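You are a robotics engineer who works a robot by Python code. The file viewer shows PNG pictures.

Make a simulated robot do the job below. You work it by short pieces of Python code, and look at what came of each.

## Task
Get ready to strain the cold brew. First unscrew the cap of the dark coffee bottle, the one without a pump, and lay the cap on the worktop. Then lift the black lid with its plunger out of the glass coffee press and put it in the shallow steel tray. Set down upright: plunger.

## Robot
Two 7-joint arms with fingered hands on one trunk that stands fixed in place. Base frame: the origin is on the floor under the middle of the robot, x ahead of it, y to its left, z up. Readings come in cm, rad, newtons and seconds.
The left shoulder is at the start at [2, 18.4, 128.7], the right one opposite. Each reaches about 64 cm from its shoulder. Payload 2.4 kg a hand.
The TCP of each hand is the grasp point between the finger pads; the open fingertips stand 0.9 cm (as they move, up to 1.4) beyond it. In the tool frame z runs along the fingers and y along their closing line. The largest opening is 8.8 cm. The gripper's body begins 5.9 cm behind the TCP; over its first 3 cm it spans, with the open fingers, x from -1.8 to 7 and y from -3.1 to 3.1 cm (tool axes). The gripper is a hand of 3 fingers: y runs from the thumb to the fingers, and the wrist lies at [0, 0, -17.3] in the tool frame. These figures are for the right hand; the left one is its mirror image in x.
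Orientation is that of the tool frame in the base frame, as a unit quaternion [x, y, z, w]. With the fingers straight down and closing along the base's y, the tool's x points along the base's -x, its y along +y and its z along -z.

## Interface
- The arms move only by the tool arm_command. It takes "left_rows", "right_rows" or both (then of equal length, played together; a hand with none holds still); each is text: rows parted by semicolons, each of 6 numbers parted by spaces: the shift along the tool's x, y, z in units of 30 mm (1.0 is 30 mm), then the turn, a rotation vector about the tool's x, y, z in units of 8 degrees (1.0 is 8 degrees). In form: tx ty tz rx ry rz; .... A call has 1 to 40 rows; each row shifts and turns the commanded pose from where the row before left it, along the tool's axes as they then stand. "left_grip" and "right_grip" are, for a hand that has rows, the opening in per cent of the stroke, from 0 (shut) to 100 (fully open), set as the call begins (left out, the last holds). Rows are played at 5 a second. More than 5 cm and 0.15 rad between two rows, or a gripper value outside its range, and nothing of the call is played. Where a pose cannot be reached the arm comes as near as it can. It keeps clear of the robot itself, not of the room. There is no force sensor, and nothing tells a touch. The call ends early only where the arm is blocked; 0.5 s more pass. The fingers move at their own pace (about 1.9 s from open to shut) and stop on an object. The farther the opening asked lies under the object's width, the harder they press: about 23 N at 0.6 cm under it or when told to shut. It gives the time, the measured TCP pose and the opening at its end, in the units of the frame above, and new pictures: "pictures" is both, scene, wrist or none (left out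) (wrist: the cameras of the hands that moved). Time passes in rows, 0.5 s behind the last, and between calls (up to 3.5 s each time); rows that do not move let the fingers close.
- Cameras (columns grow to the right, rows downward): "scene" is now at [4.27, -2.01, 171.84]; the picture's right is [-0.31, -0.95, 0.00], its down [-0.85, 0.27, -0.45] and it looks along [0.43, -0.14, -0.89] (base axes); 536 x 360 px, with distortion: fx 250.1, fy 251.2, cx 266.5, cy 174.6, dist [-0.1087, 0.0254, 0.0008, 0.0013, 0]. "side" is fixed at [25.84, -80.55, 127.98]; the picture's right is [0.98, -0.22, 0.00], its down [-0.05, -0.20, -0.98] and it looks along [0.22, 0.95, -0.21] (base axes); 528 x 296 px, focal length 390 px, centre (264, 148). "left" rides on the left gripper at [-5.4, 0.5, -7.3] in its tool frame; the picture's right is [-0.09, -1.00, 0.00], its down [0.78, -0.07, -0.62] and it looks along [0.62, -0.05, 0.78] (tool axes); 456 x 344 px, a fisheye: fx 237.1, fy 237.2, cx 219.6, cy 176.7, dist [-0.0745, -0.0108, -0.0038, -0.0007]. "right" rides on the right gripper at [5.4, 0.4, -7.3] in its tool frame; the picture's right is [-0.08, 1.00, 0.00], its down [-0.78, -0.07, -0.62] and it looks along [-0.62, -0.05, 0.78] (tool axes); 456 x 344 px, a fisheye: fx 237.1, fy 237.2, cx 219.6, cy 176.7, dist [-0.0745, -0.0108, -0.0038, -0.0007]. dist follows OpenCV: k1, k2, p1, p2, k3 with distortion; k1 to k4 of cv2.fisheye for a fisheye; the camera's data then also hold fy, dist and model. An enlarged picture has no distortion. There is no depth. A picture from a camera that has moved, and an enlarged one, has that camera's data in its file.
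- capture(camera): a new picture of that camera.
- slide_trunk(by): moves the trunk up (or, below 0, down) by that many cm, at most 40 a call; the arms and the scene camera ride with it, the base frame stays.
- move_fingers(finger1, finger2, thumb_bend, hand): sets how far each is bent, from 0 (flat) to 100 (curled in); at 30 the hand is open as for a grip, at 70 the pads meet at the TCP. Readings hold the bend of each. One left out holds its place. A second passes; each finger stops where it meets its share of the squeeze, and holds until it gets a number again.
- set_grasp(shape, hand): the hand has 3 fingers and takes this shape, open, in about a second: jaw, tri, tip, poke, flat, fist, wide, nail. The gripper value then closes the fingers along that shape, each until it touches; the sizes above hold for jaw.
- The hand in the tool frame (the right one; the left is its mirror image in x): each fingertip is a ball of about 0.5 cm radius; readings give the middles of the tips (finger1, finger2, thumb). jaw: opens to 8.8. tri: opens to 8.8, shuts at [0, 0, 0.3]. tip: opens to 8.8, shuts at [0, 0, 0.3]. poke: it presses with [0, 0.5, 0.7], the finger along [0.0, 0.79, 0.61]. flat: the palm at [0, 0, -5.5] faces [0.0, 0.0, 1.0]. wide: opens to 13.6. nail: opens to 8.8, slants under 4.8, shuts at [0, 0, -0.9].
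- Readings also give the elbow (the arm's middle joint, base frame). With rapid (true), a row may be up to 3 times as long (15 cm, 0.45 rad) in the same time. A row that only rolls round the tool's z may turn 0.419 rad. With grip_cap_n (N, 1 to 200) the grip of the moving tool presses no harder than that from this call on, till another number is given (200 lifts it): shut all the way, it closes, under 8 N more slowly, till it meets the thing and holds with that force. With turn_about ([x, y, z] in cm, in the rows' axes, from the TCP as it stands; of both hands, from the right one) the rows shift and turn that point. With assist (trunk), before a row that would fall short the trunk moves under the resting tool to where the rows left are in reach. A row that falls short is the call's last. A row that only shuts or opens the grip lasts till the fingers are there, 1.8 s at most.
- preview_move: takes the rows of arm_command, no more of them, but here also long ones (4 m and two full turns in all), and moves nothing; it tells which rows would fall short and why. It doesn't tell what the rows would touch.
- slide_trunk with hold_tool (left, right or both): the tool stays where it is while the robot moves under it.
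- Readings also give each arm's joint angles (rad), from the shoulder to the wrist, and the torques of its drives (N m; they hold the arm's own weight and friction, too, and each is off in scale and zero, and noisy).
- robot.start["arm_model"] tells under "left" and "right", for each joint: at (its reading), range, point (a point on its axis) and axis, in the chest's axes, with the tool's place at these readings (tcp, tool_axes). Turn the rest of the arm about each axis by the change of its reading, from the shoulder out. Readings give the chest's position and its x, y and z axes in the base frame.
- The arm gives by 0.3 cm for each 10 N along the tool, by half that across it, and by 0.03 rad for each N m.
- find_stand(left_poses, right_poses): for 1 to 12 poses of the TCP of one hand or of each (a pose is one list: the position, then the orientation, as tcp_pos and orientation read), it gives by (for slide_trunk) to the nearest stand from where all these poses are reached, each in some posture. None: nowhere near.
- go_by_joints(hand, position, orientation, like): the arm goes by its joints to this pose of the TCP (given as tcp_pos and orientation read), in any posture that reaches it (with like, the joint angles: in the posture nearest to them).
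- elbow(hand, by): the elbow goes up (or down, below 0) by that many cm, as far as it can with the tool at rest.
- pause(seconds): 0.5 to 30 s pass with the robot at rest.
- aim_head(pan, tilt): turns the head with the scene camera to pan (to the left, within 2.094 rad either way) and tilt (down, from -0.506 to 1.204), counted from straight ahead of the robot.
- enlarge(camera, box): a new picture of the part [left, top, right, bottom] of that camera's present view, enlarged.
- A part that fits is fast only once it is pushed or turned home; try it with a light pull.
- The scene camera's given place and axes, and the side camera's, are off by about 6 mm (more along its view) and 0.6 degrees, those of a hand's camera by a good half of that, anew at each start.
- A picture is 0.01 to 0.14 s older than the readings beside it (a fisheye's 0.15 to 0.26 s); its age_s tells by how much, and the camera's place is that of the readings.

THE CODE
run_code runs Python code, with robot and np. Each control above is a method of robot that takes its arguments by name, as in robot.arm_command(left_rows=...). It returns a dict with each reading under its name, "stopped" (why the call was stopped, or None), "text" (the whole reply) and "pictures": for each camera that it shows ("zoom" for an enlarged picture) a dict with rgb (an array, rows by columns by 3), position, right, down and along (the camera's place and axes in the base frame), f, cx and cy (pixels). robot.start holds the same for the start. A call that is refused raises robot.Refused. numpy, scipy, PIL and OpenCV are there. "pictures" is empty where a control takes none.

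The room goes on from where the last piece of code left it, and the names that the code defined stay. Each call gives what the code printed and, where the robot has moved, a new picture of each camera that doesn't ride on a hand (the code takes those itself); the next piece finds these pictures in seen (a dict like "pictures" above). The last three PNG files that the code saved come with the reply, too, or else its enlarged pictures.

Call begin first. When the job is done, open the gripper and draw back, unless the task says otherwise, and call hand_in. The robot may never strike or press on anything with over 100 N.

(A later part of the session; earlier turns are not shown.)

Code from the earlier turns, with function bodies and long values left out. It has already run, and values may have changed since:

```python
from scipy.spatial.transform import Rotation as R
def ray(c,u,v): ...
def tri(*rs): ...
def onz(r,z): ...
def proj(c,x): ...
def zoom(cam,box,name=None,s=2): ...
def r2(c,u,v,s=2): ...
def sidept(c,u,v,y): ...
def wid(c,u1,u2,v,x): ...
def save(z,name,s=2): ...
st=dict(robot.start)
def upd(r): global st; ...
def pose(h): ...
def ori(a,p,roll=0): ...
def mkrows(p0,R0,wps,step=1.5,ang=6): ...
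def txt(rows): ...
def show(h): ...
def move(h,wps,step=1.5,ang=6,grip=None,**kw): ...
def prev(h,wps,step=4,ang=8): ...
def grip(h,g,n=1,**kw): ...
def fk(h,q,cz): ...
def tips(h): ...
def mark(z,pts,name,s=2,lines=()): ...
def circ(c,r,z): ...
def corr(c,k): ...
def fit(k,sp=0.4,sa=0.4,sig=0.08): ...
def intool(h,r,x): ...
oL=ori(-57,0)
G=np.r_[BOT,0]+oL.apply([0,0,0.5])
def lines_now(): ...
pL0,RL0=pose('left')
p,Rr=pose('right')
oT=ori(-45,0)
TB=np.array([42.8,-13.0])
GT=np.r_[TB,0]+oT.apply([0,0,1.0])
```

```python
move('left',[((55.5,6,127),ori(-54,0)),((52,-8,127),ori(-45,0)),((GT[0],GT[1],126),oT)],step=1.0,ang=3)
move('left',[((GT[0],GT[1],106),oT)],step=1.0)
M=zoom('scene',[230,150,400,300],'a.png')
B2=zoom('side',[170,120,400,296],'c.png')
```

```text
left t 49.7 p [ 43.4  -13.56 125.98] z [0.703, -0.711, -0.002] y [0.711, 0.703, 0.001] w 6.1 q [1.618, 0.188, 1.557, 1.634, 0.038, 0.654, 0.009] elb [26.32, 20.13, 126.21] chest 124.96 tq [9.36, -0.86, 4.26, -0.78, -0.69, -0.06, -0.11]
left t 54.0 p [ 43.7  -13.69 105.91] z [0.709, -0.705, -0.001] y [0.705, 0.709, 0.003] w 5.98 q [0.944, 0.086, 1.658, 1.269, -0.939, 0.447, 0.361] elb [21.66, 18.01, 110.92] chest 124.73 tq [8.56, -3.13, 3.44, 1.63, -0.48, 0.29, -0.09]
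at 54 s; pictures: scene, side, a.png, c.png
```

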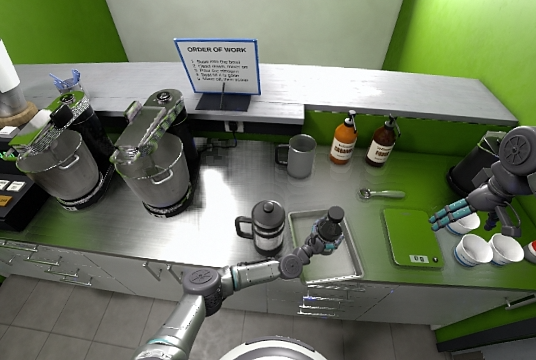

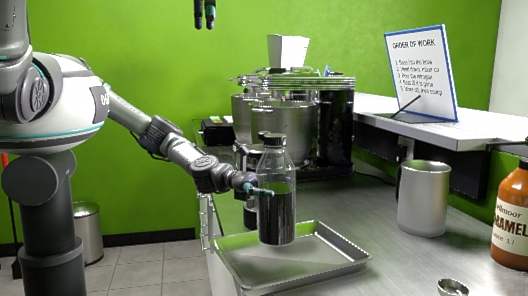

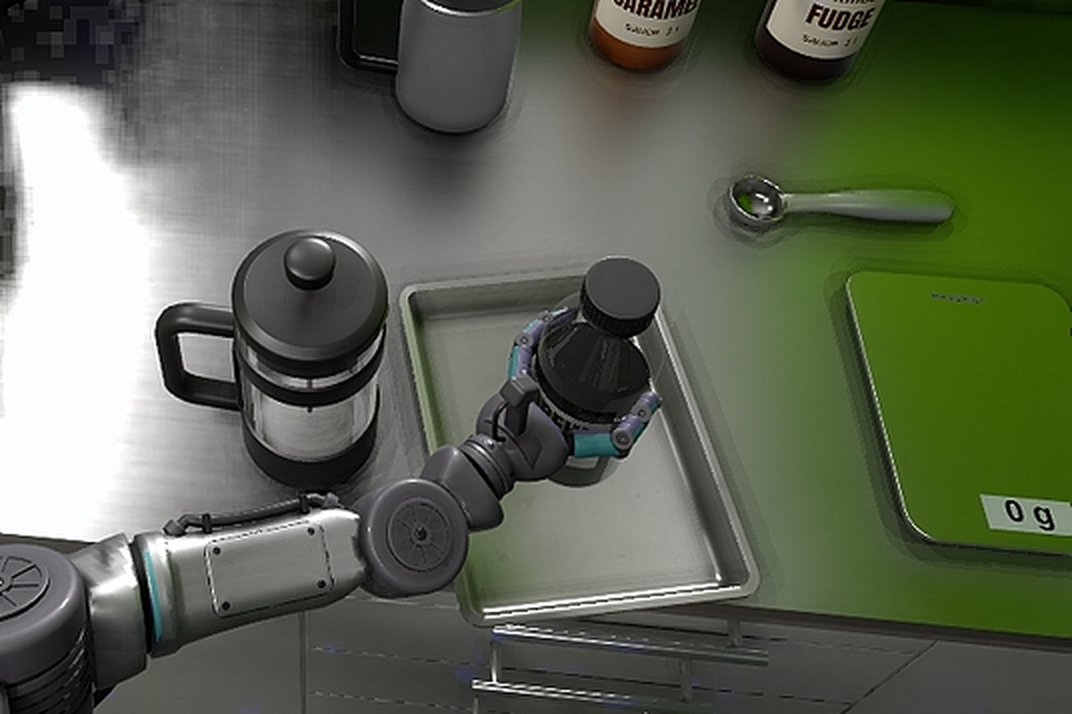

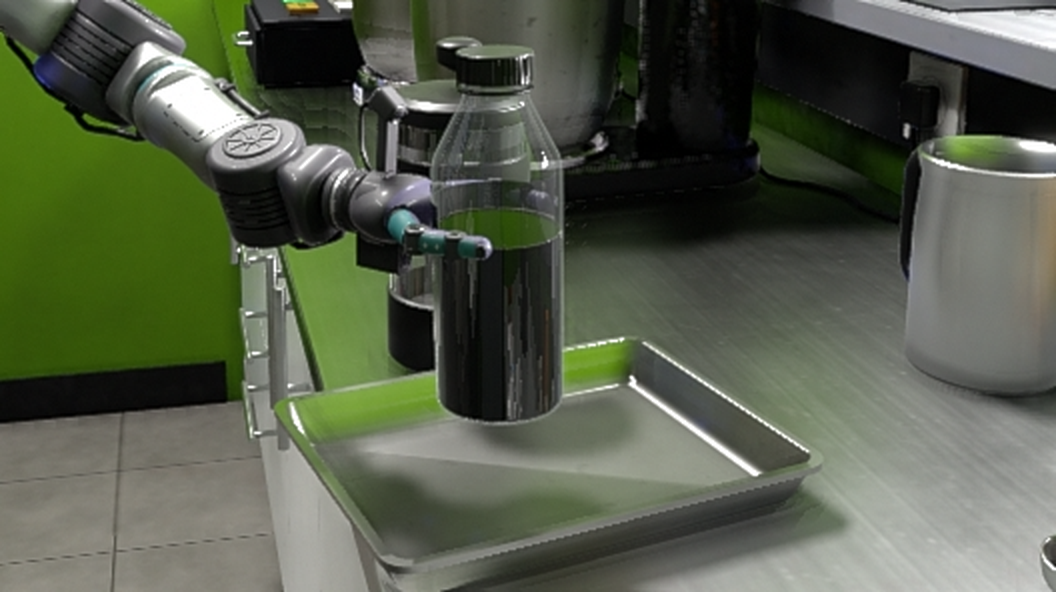

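```python
move('left',[((GT[0],GT[1],102.3),oT)],step=0.5)
def rel(h,d,n=1,**kw):
    p,Rr=pose(h); row=np.r_[Rr.inv().apply(np.array(d,float))/3/n,0,0,0]
    r=upd(robot.arm_command(**{h+'_rows':txt([row]*n)},**kw)); 
    if r['stopped']: print('STOPPED',r['stopped'])
    show(h); return r
for i in range(3): rel('left',[0,0,-0.3])
M=zoom('scene',[290,195,370,275],'a.png')
B2=zoom('side',[220,140,340,280],'c.png')
```

```text
left t 56.2 p [ 43.58 -13.71 102.29] z [0.711, -0.704, -0.001] y [0.704, 0.711, 0.003] w 5.98 q [0.857, 0.031, 1.67, 1.11, -1.271, 0.421, 0.632] elb [20.3, 16.74, 109.28] chest 124.73 tq [8.41, -3.63, 2.59, 1.8, -0.45, 0.69, -0.09]
left t 56.9 p [ 43.42 -13.74 102.25] z [0.709, -0.705, 0.006] y [0.705, 0.709, -0.002] w 5.98 q [0.852, 0.03, 1.665, 1.096, -1.318, 0.428, 0.682] elb [19.96, 16.7, 109.2] chest 124.73 tq [9.27, -3.73, 2.64, 1.81, -0.46, 0.55, -0.09]
left t 57.4 p [ 43.52 -13.67 101.88] z [0.711, -0.704, 0.007] y [0.704, 0.711, -0.003] w 5.98 q [0.853, 0.023, 1.658, 1.077, -1.344, 0.431, 0.716] elb [20.61, 16.64, 109.28] chest 124.73 tq [8.38, -3.6, 2.57, 1.84, -0.4, 0.71, -0.08]
left t 58.0 p [ 43.45 -13.84 101.74] z [0.705, -0.709, 0.009] y [0.709, 0.705, -0.001] w 5.98 q [0.855, 0.012, 1.649, 1.056, -1.372, 0.436, 0.749] elb [20.13, 16.18, 109.31] chest 124.74 tq [5.42, -1.79, 0.71, 0.12, 0.16, -0.31, -0.09]
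at 58 s; pictures: scene, side, a.png, c.png
```

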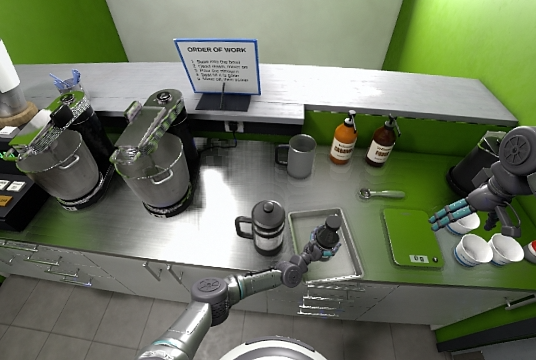

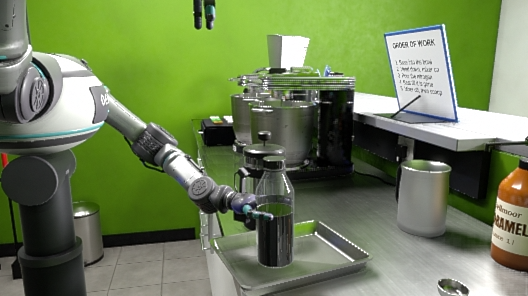

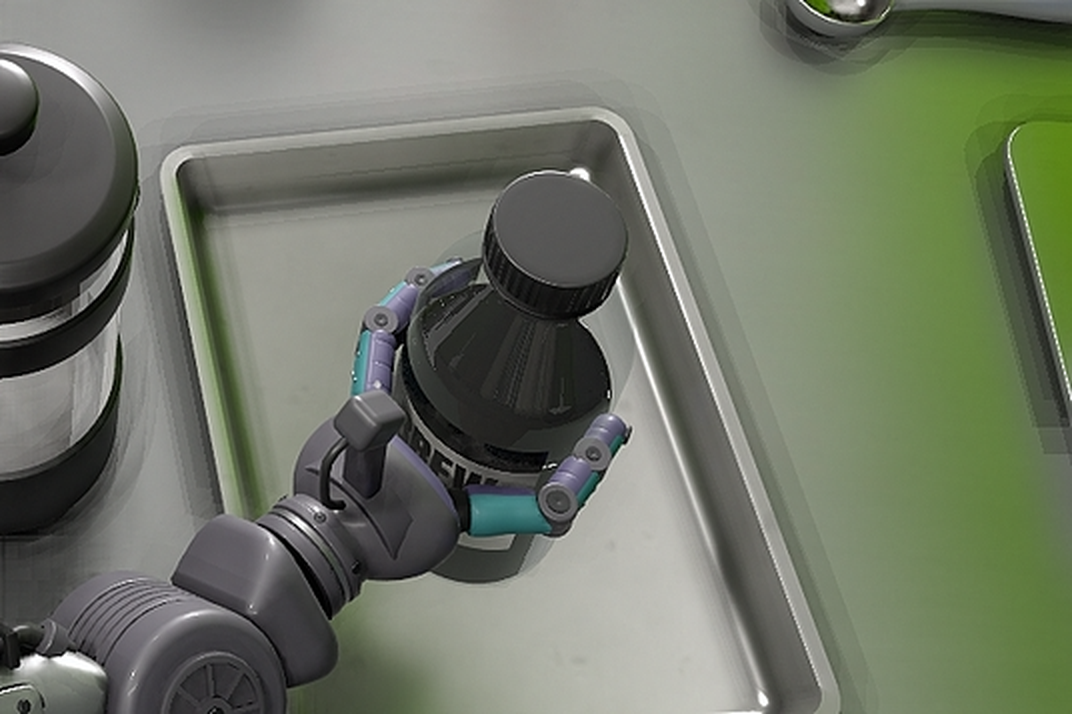

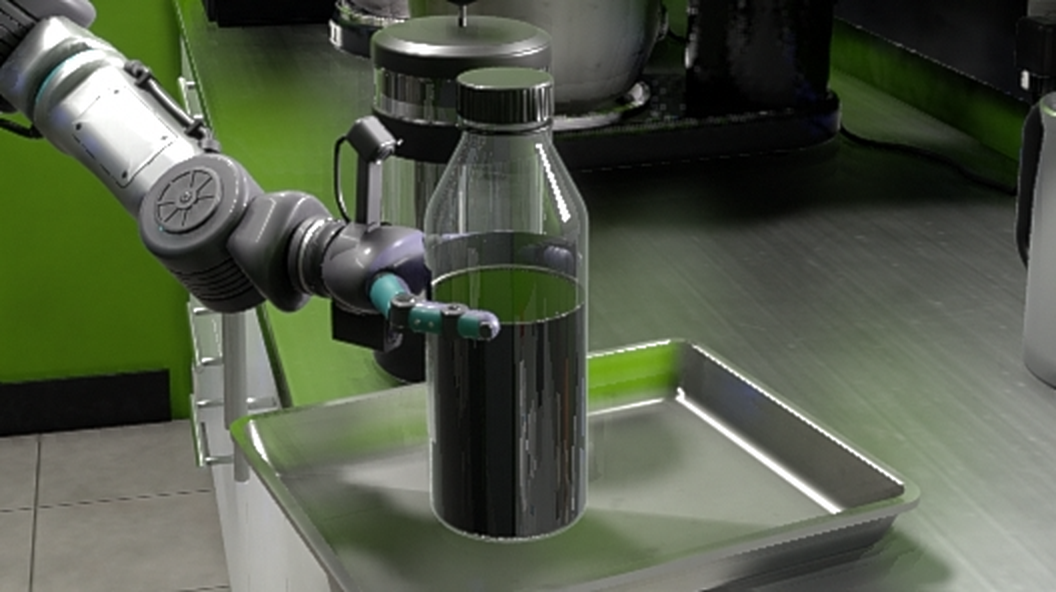

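```python
m,b=corr(M,'scene'),corr(B2,'side')
CAP,e=tri(r2(m,559,229),r2(b,505,80)); print(CAP,e)
print('cap dia',wid(b,457,554,100,CAP),wid(m,491,627,229,CAP))
print('base',sidept(b,508,511,CAP[1]), 'cap bottom', sidept(b,505,122,CAP[1]-2.0))
mark(b,[CAP],'a.png',lines=[circ(CAP,2.08,CAP[2]),circ(CAP,2.08,CAP[2]-1.65),circ(CAP,3.58,101.7),circ(CAP,3.5,91.5)])
def down(yaw): return R.from_euler('z',yaw,degrees=True)*R.from_quat([0,1,0,0])
move('right',[((CAP[0]-3,CAP[1]-4,126),down(0))],step=1.5)
prev('right',[((CAP[0],CAP[1],120),down(-100)),((CAP[0],CAP[1],120),down(-215))],ang=20)
```

```text
[ 42.82 -13.12 111.53] [0.06341585275064275, 0.0634158527506565]
cap dia 4.188061251005847 4.232402973209527
base [ 43.   -13.12  91.21] cap bottom [ 42.28 -15.12 110.18]
right t 60.8 p [ 39.69 -17.1  126.17] z [0.0, 0.0, -1.0] y [0.0, 1.0, 0.0] w 8.78 q [2.52, 0.159, 0.346, 1.096, -0.325, -1.489, -1.344] elb [17.81, -21.21, 142.65] chest 124.73 tq [5.01, 0.16, 0.7, -1.49, 0.02, 0.13, -0.01]
11 every row is in reach
right fingertips at the last pose, as now bent (base frame): [[40.7, -17.7, 119.6], [39.4, -16.8, 119.6], [45.8, -9.1, 119.7]]
at 61 s; pictures: scene, side, a.png
```

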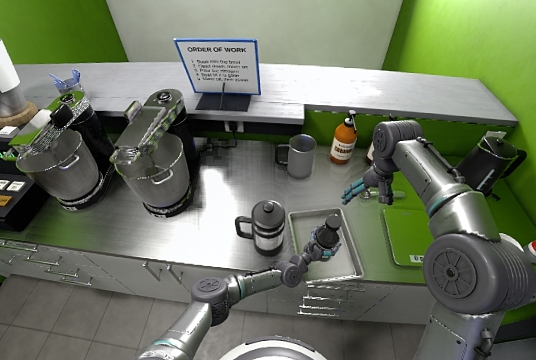

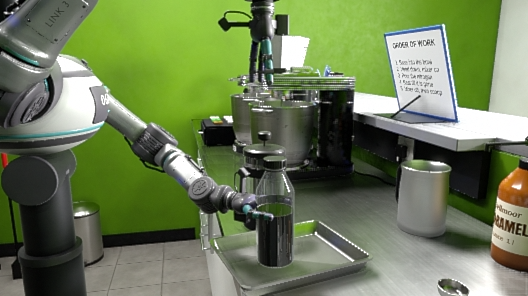

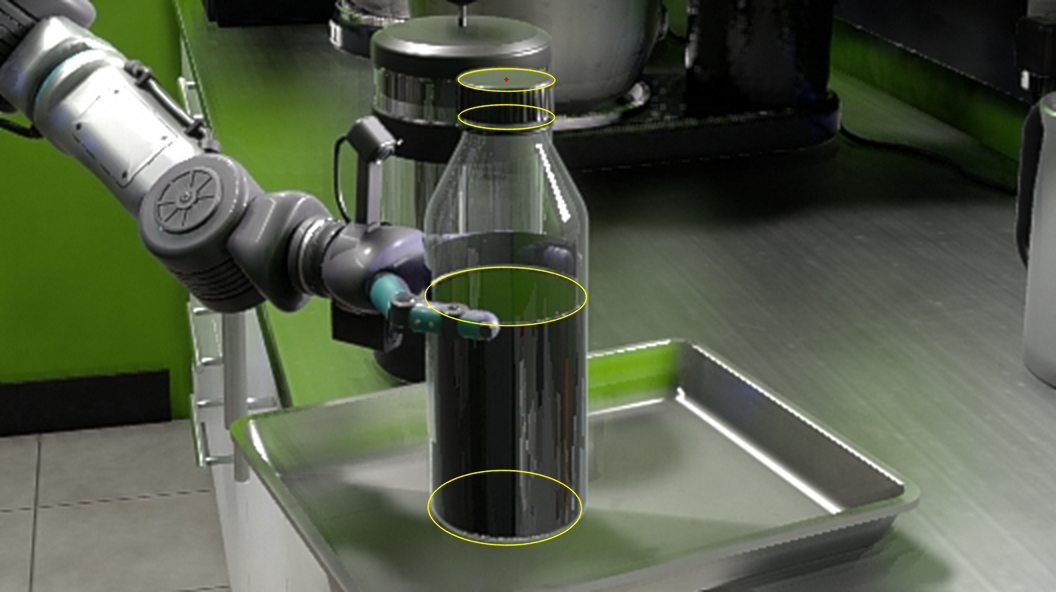

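```python
move('right',[((CAP[0],CAP[1],122),down(-110)),((CAP[0],CAP[1],120),down(-220))],step=1.5,ang=8)
move('right',[((CAP[0],CAP[1],115),down(-220))],step=1,grip=70)
R1=zoom('right',[100,60,380,340]); mark(R1,tips('right'),'a.png',lines=[circ(CAP,2.08,CAP[2])])
B2=zoom('side',[220,110,330,200]); mark(corr(B2,'side'),tips('right'),'b.png',lines=[circ(CAP,2.08,CAP[2])])
M=zoom('scene',[300,160,390,250]); mark(corr(M,'scene'),tips('right'),'c.png',lines=[circ(CAP,2.08,CAP[2])])
```

```text
right t 66.8 p [ 42.73 -13.31 119.95] z [-0.006, 0.0, -1.0] y [-0.643, -0.766, 0.004] w 8.78 q [2.327, -0.25, -0.227, 0.986, 0.342, -1.382, 2.222] elb [20.79, -13.27, 139.27] chest 125.09 tq [5.88, 0.96, -0.6, -1.67, 0.0, 0.05, -0.05]
right t 68.3 p [ 42.88 -12.97 115.07] z [0.001, 0.002, -1.0] y [-0.64, -0.769, -0.002] w 5.94 q [2.278, -0.251, -0.176, 1.107, 0.321, -1.197, 2.222] elb [21.41, -12.77, 138.15] chest 124.93 tq [6.08, 1.25, -0.59, -1.6, -0.02, 0.04, 0.01]
at 68 s; pictures: scene, side, a.png, b.png, c.png
```

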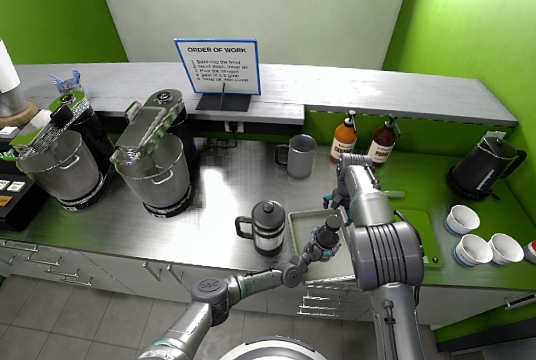

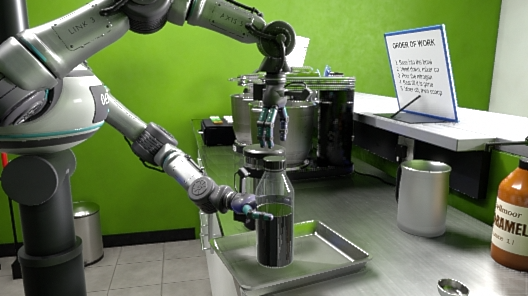

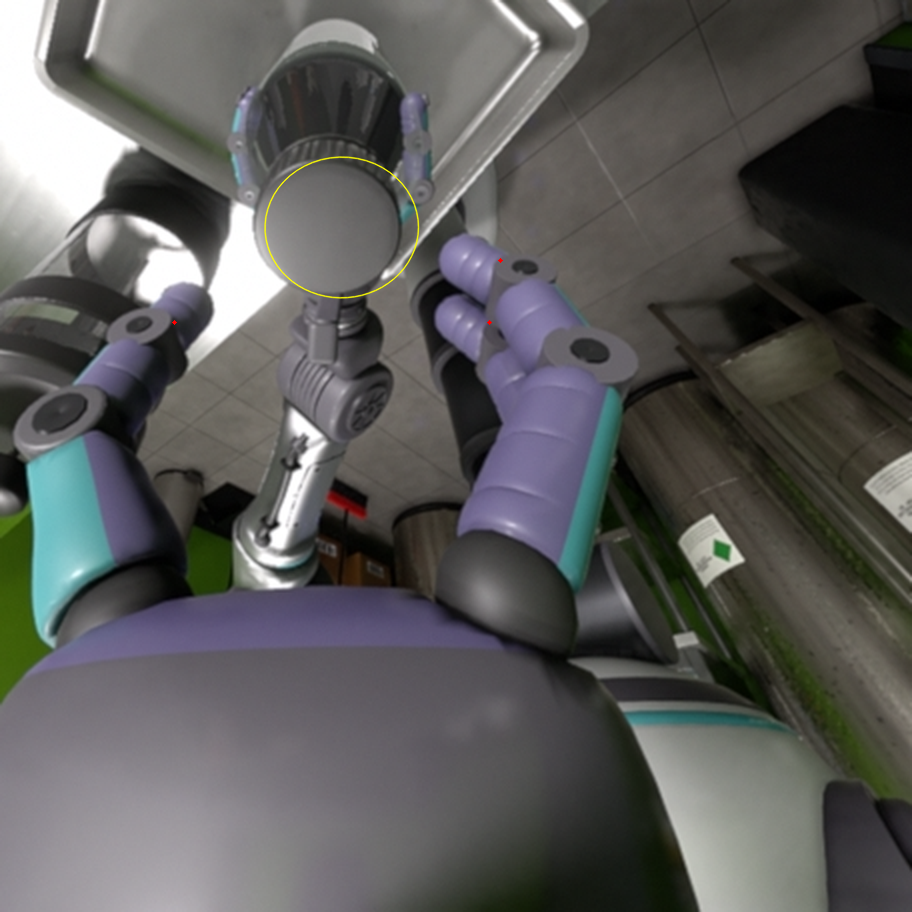

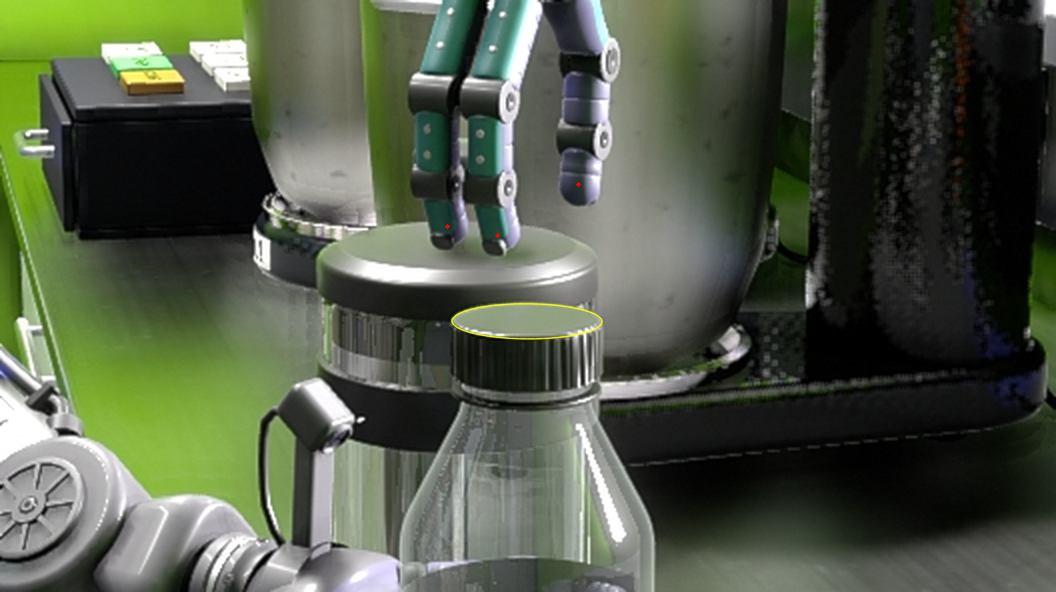

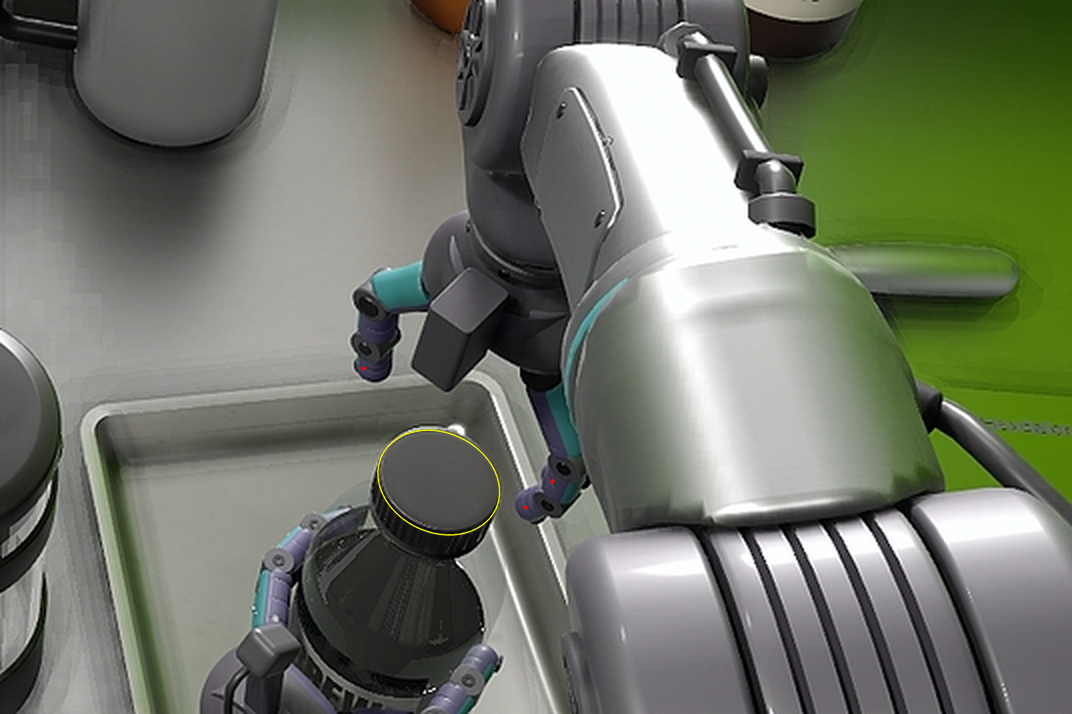

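```python
move('right',[((CAP[0]+0.03,CAP[1]+0.05,111.15),down(-220))],step=0.7)
grip('right',52)
grip('right',0,n=8); print(st['right_fingertips']); show('left')
R1=zoom('right',[100,60,380,340],'a.png')
B2=zoom('side',[235,135,315,200],'b.png')
L0=zoom('left',[100,100,340,340],'c.png')
```

```text
right t 69.9 p [ 42.83 -13.13 111.17] z [0.003, 0.003, -1.0] y [-0.646, -0.763, -0.004] w 6.0 q [2.21, -0.257, -0.173, 1.164, 0.335, -1.075, 2.215] elb [21.99, -12.67, 136.94] chest 124.93 tq [5.64, 1.83, -0.66, -1.68, -0.03, 0.1, -0.03]
right t 71.4 p [ 42.83 -13.14 111.18] z [0.003, 0.003, -1.0] y [-0.646, -0.763, -0.004] w 4.52 q [2.21, -0.257, -0.173, 1.164, 0.333, -1.075, 2.215] elb [21.99, -12.67, 136.94] chest 124.93 tq [5.71, 1.47, -0.63, -1.67, -0.01, 0.04, 0.0]
right t 73.6 p [ 42.84 -13.14 111.14] z [0.001, 0.002, -1.0] y [-0.646, -0.763, -0.002] w 3.35 q [2.208, -0.257, -0.173, 1.162, 0.333, -1.075, 2.215] elb [21.99, -12.67, 136.94] chest 124.93 tq [6.1, 1.59, -0.64, -1.72, -0.05, -0.02, 0.01]
[[0.75, 2.07, 0.28], [-0.86, 2.13, 0.25], [0.04, -2.37, 0.15]]
left t 73.6 p [ 43.41 -13.84 101.71] z [0.707, -0.707, 0.008] y [0.707, 0.707, -0.001] w 5.95 q [0.853, 0.012, 1.648, 1.052, -1.375, 0.436, 0.75] elb [20.09, 16.05, 109.4] chest 124.93 tq [5.26, -1.13, 0.86, 0.14, 0.13, -0.12, -0.04]
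at 74 s; pictures: scene, side, a.png, b.png, c.png
```

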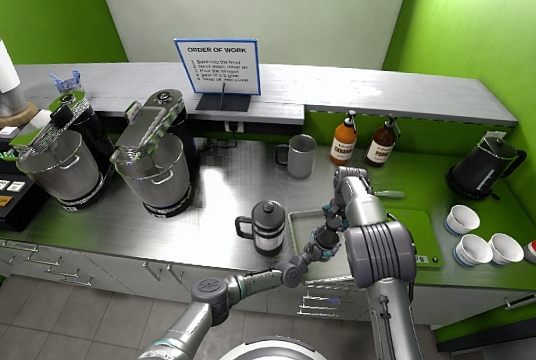

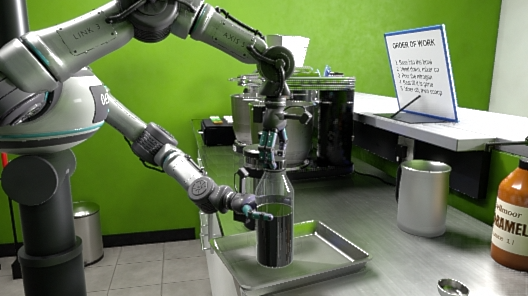

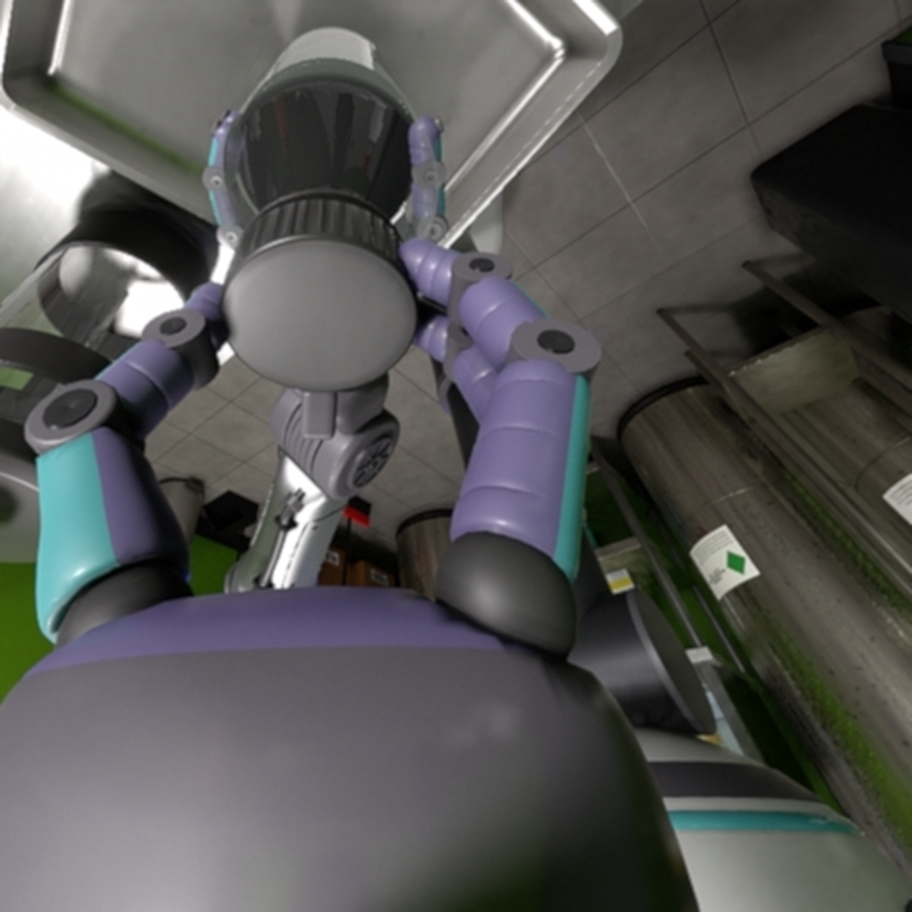

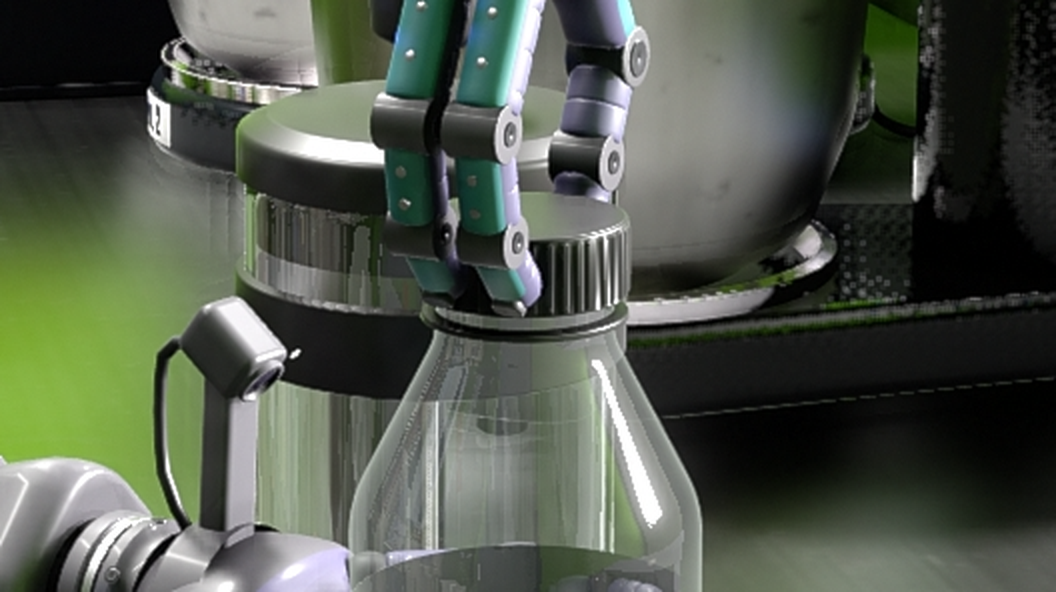

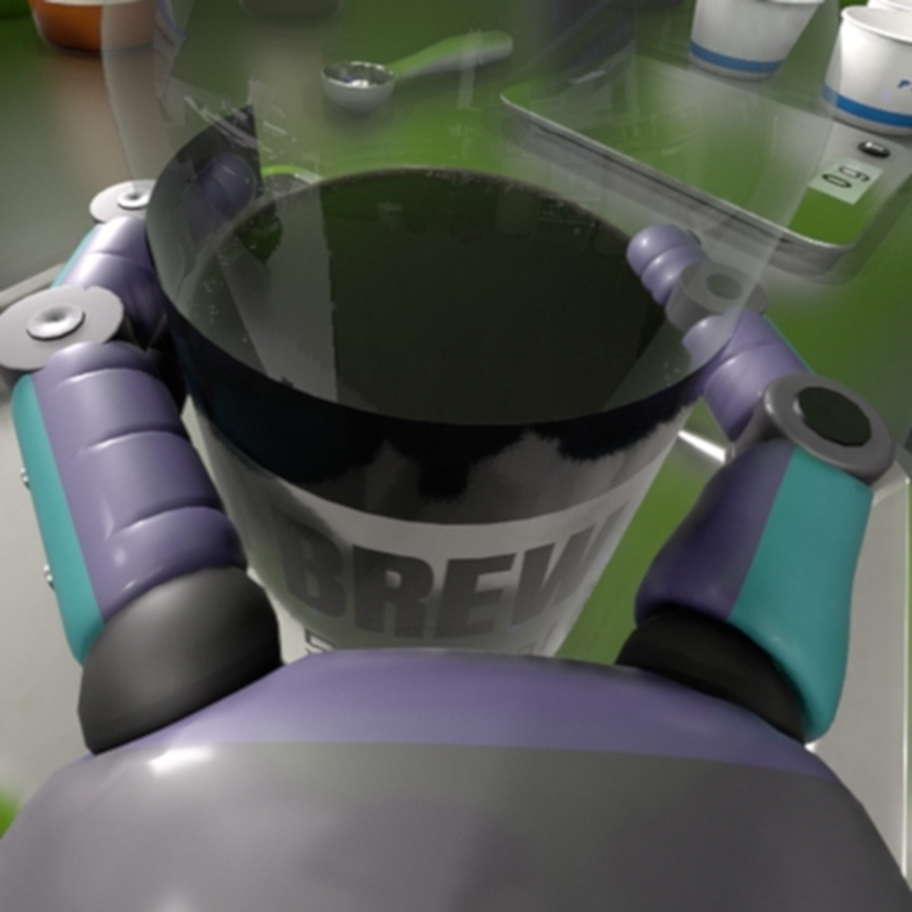

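```python
def twist(deg,rise,per=5):
    n=int(np.ceil(abs(deg)/per))
    r=upd(robot.arm_command(right_rows=txt([np.array([0,0,-rise/3/n,0,0,-deg/8/n])]*n)))
    if r['stopped']: print('STOPPED',r['stopped'])
    show('right'); print(st['right_fingertips']); show('left')
twist(15,0.0,3); twist(30,0.03,4)
R1=zoom('right',[100,60,380,340],'a.png')
B2=zoom('side',[235,135,315,200],'b.png')
L0=zoom('left',[100,100,340,340],'c.png')
```

```text
right t 75.1 p [ 42.88 -13.09 111.15] z [0.004, 0.001, -1.0] y [-0.439, -0.899, -0.003] w 3.34 q [2.211, -0.213, -0.098, 1.161, 0.234, -1.056, 2.021] elb [22.46, -13.51, 137.28] chest 125.05 tq [6.01, 1.67, -0.32, -2.08, -0.43, -0.37, -0.53]
[[0.75, 2.07, 0.28], [-0.86, 2.13, 0.25], [0.04, -2.37, 0.15]]
left t 75.1 p [ 43.54 -13.73 101.54] z [0.717, -0.697, 0.01] y [0.697, 0.717, -0.002] w 5.96 q [0.846, 0.003, 1.651, 1.042, -1.368, 0.449, 0.74] elb [20.0, 16.06, 109.56] chest 125.05 tq [5.06, -1.26, 0.54, -0.54, 0.15, -0.61, -0.02]
right t 77.0 p [ 42.84 -13.12 111.19] z [0.002, -0.004, -1.0] y [0.078, -0.997, 0.004] w 3.34 q [2.215, -0.152, 0.003, 1.161, 0.096, -1.049, 1.569] elb [22.61, -14.71, 137.58] chest 125.04 tq [6.11, 1.84, -0.16, -1.6, -0.15, -0.35, -0.08]
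[[0.75, 2.07, 0.28], [-0.86, 2.13, 0.25], [0.04, -2.37, 0.15]]
left t 77.0 p [ 43.4  -13.8  101.61] z [0.711, -0.704, 0.006] y [0.704, 0.711, -0.0] w 5.96 q [0.85, 0.009, 1.644, 1.045, -1.382, 0.442, 0.759] elb [20.06, 15.81, 109.47] chest 125.04 tq [5.33, -0.41, 1.06, 0.12, 0.24, -0.1, -0.08]
at 77 s; pictures: scene, side, a.png, b.png, c.png
```

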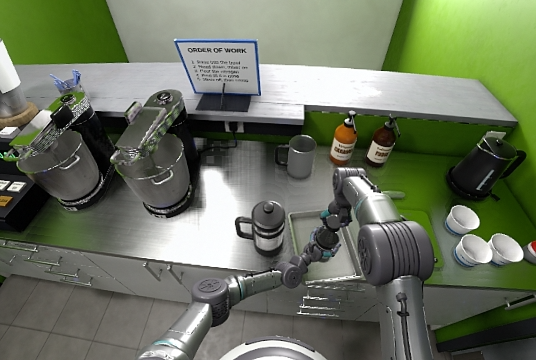

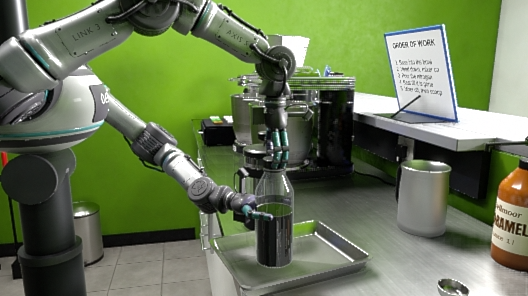

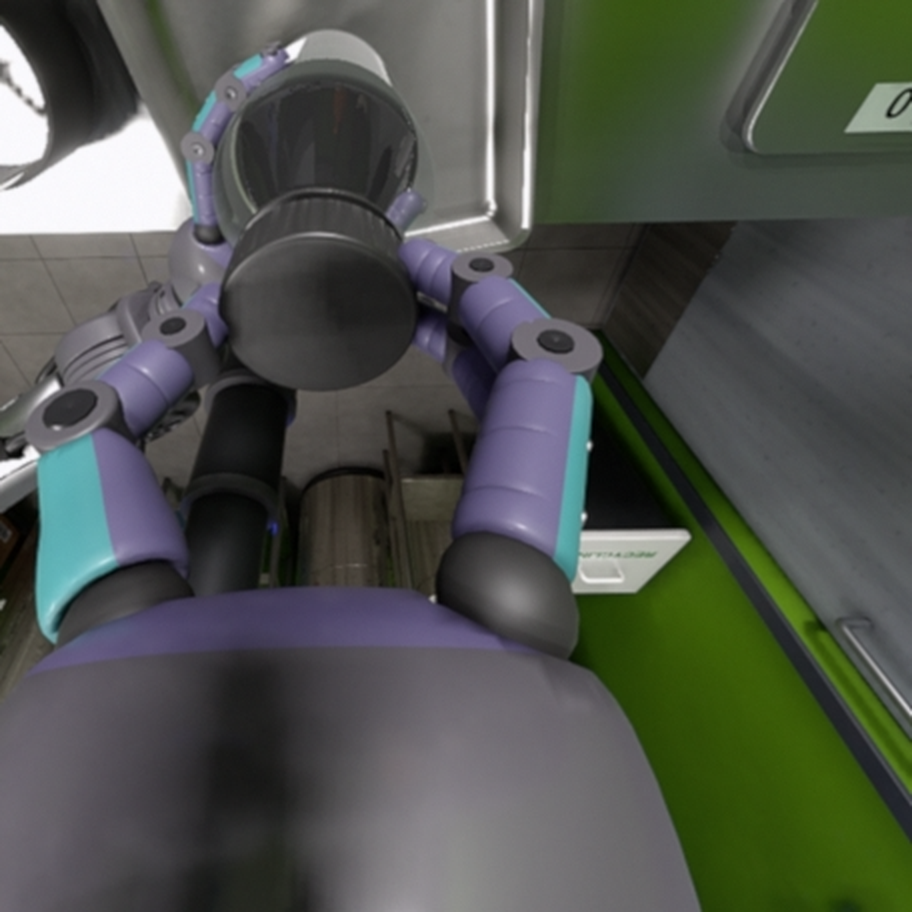

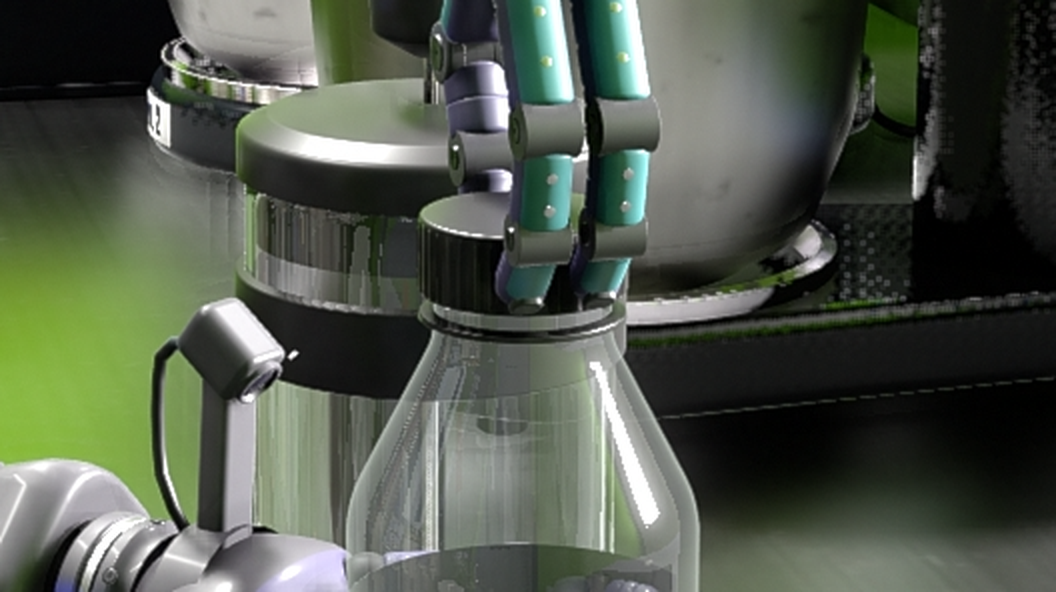

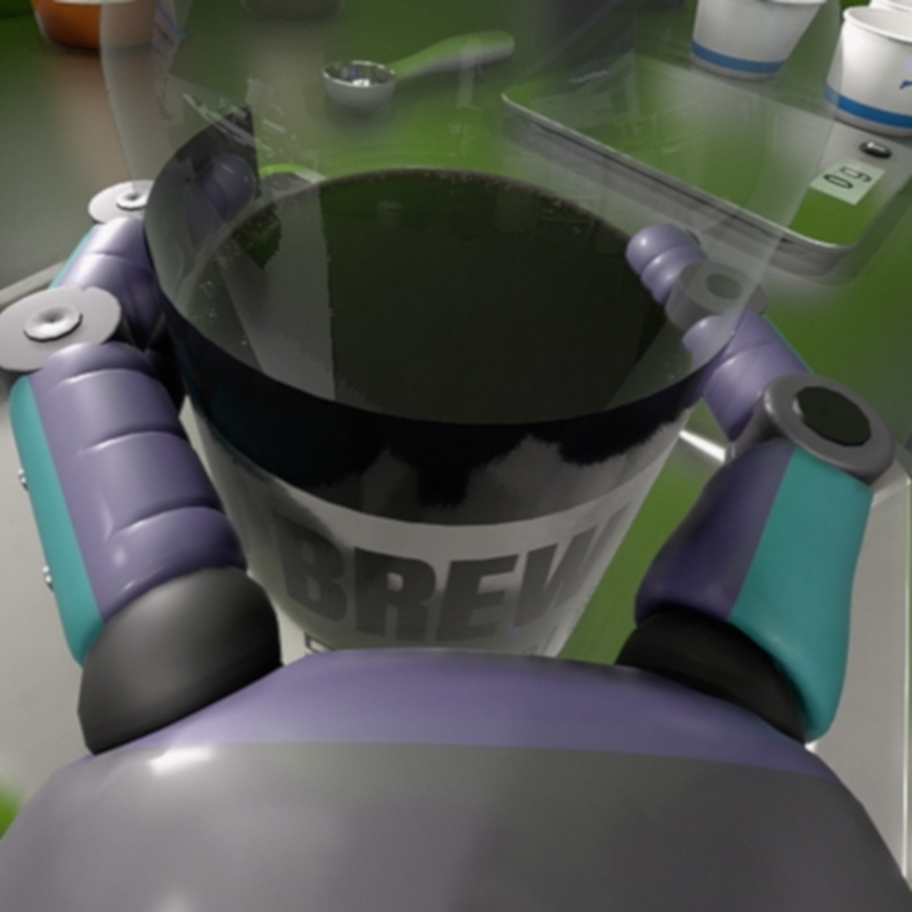

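```python
twist(120,0.1,7); twist(110,0.1,7)
R1=zoom('right',[100,60,380,340],'a.png')
B2=zoom('side',[235,135,315,200],'b.png')
```

```text
right t 80.9 p [ 42.95 -12.96 111.27] z [0.008, -0.002, -1.0] y [0.822, 0.57, 0.005] w 3.34 q [2.166, 0.099, 0.421, 1.162, -0.457, -1.096, -0.218] elb [22.91, -19.63, 136.79] chest 125.0 tq [6.29, 1.58, 0.55, -1.58, -0.23, -0.22, -0.1]
[[0.75, 2.07, 0.28], [-0.86, 2.13, 0.25], [0.01, -2.31, 0.27]]
left t 80.9 p [ 43.42 -13.82 101.61] z [0.708, -0.706, 0.008] y [0.706, 0.708, 0.0] w 5.96 q [0.852, 0.009, 1.646, 1.045, -1.381, 0.44, 0.757] elb [20.06, 15.81, 109.47] chest 125.0 tq [5.83, -0.86, 1.12, -0.26, 0.17, -0.04, -0.04]
right t 84.6 p [ 42.95 -13.09 111.32] z [0.003, -0.001, -1.0] y [-0.817, 0.577, -0.003] w 3.34 q [2.058, 0.267, 0.77, 1.161, -0.841, -1.237, -1.958] elb [23.63, -23.03, 134.33] chest 124.92 tq [6.53, 1.12, 1.42, -1.38, -0.34, 0.2, 0.05]
[[0.75, 2.07, 0.28], [-0.79, 2.08, 0.31], [0.01, -2.31, 0.27]]
left t 84.6 p [ 43.44 -13.8  101.6 ] z [0.707, -0.707, 0.007] y [0.707, 0.707, -0.002] w 5.96 q [0.853, 0.01, 1.648, 1.052, -1.374, 0.436, 0.75] elb [20.43, 16.29, 109.38] chest 124.92 tq [5.19, -1.05, 0.97, 0.66, 0.08, -0.06, -0.15]
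at 85 s; pictures: scene, side, a.png, b.png
```

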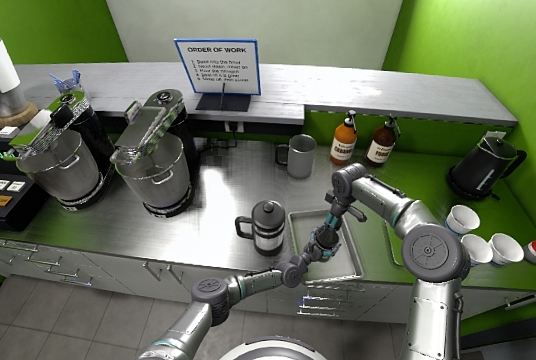

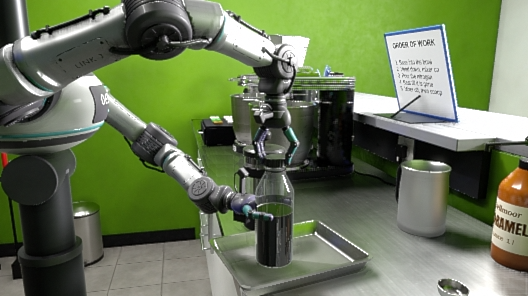

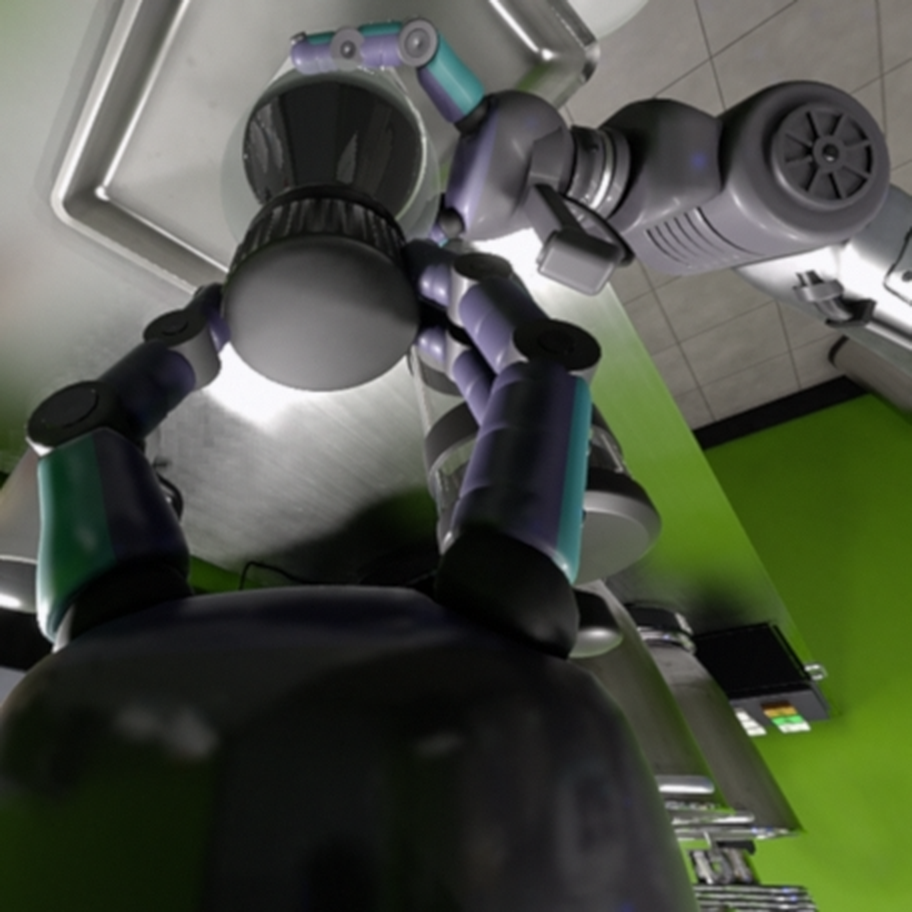

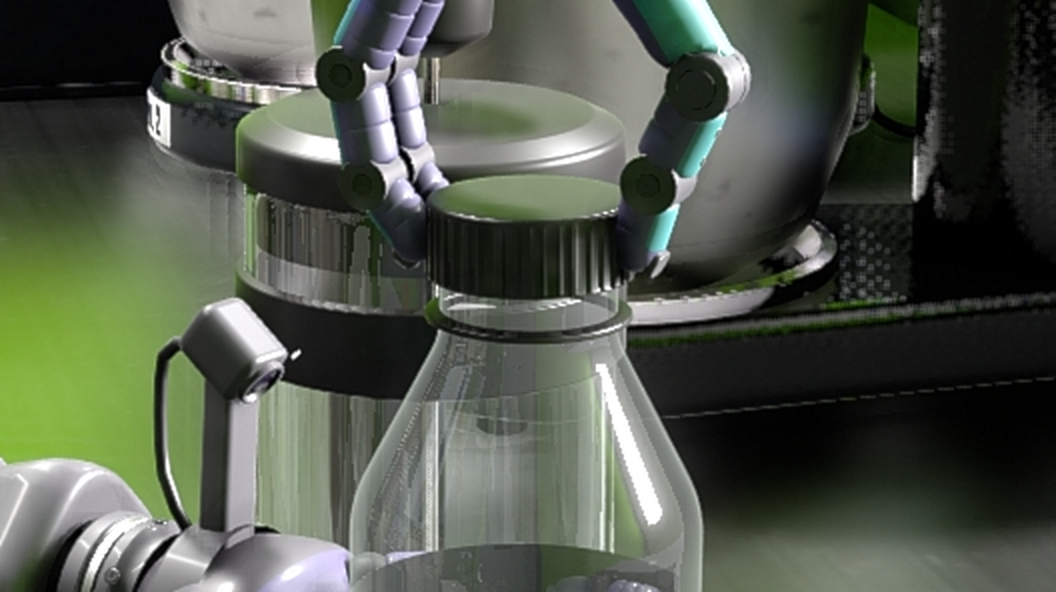

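```python
twist(50,0.08,6)
B2=zoom('side',[235,135,315,200],'a.png')
rel('right',[0,0,0.4],n=3); show('left')
B3=zoom('side',[235,135,315,200],'b.png')
```

```text
right t 86.8 p [ 43.01 -13.09 111.49] z [0.004, -0.001, -1.0] y [-0.966, -0.258, -0.004] w 3.34 q [2.014, 0.307, 0.876, 1.157, -0.942, -1.292, -2.796] elb [23.74, -24.02, 133.64] chest 124.92 tq [5.77, -0.06, 1.72, -1.33, -0.18, -0.01, -0.02]
[[0.75, 2.07, 0.28], [-0.85, 2.12, 0.34], [0.01, -2.31, 0.27]]
left t 86.8 p [ 43.41 -13.77 101.59] z [0.707, -0.707, 0.007] y [0.707, 0.707, -0.002] w 5.96 q [0.852, 0.012, 1.648, 1.054, -1.374, 0.436, 0.75] elb [20.43, 16.29, 109.38] chest 124.92 tq [5.46, -1.22, 0.97, 0.62, 0.01, -0.11, -0.11]
right t 87.6 p [ 42.9  -13.21 111.87] z [0.004, 0.002, -1.0] y [-0.967, -0.255, -0.004] w 3.34 q [2.025, 0.309, 0.878, 1.161, -0.939, -1.297, -2.794] elb [23.55, -23.72, 133.72] chest 124.92 tq [6.18, 0.66, 1.55, -1.01, -0.06, -0.03, 0.03]
left t 87.6 p [ 43.4  -13.77 101.59] z [0.71, -0.705, 0.007] y [0.705, 0.71, -0.002] w 5.96 q [0.852, 0.014, 1.648, 1.054, -1.372, 0.436, 0.75] elb [20.43, 16.29, 109.38] chest 124.92 tq [5.42, -1.6, 0.97, 0.29, -0.01, -0.08, -0.09]
at 88 s; pictures: scene, side, a.png, b.png
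```

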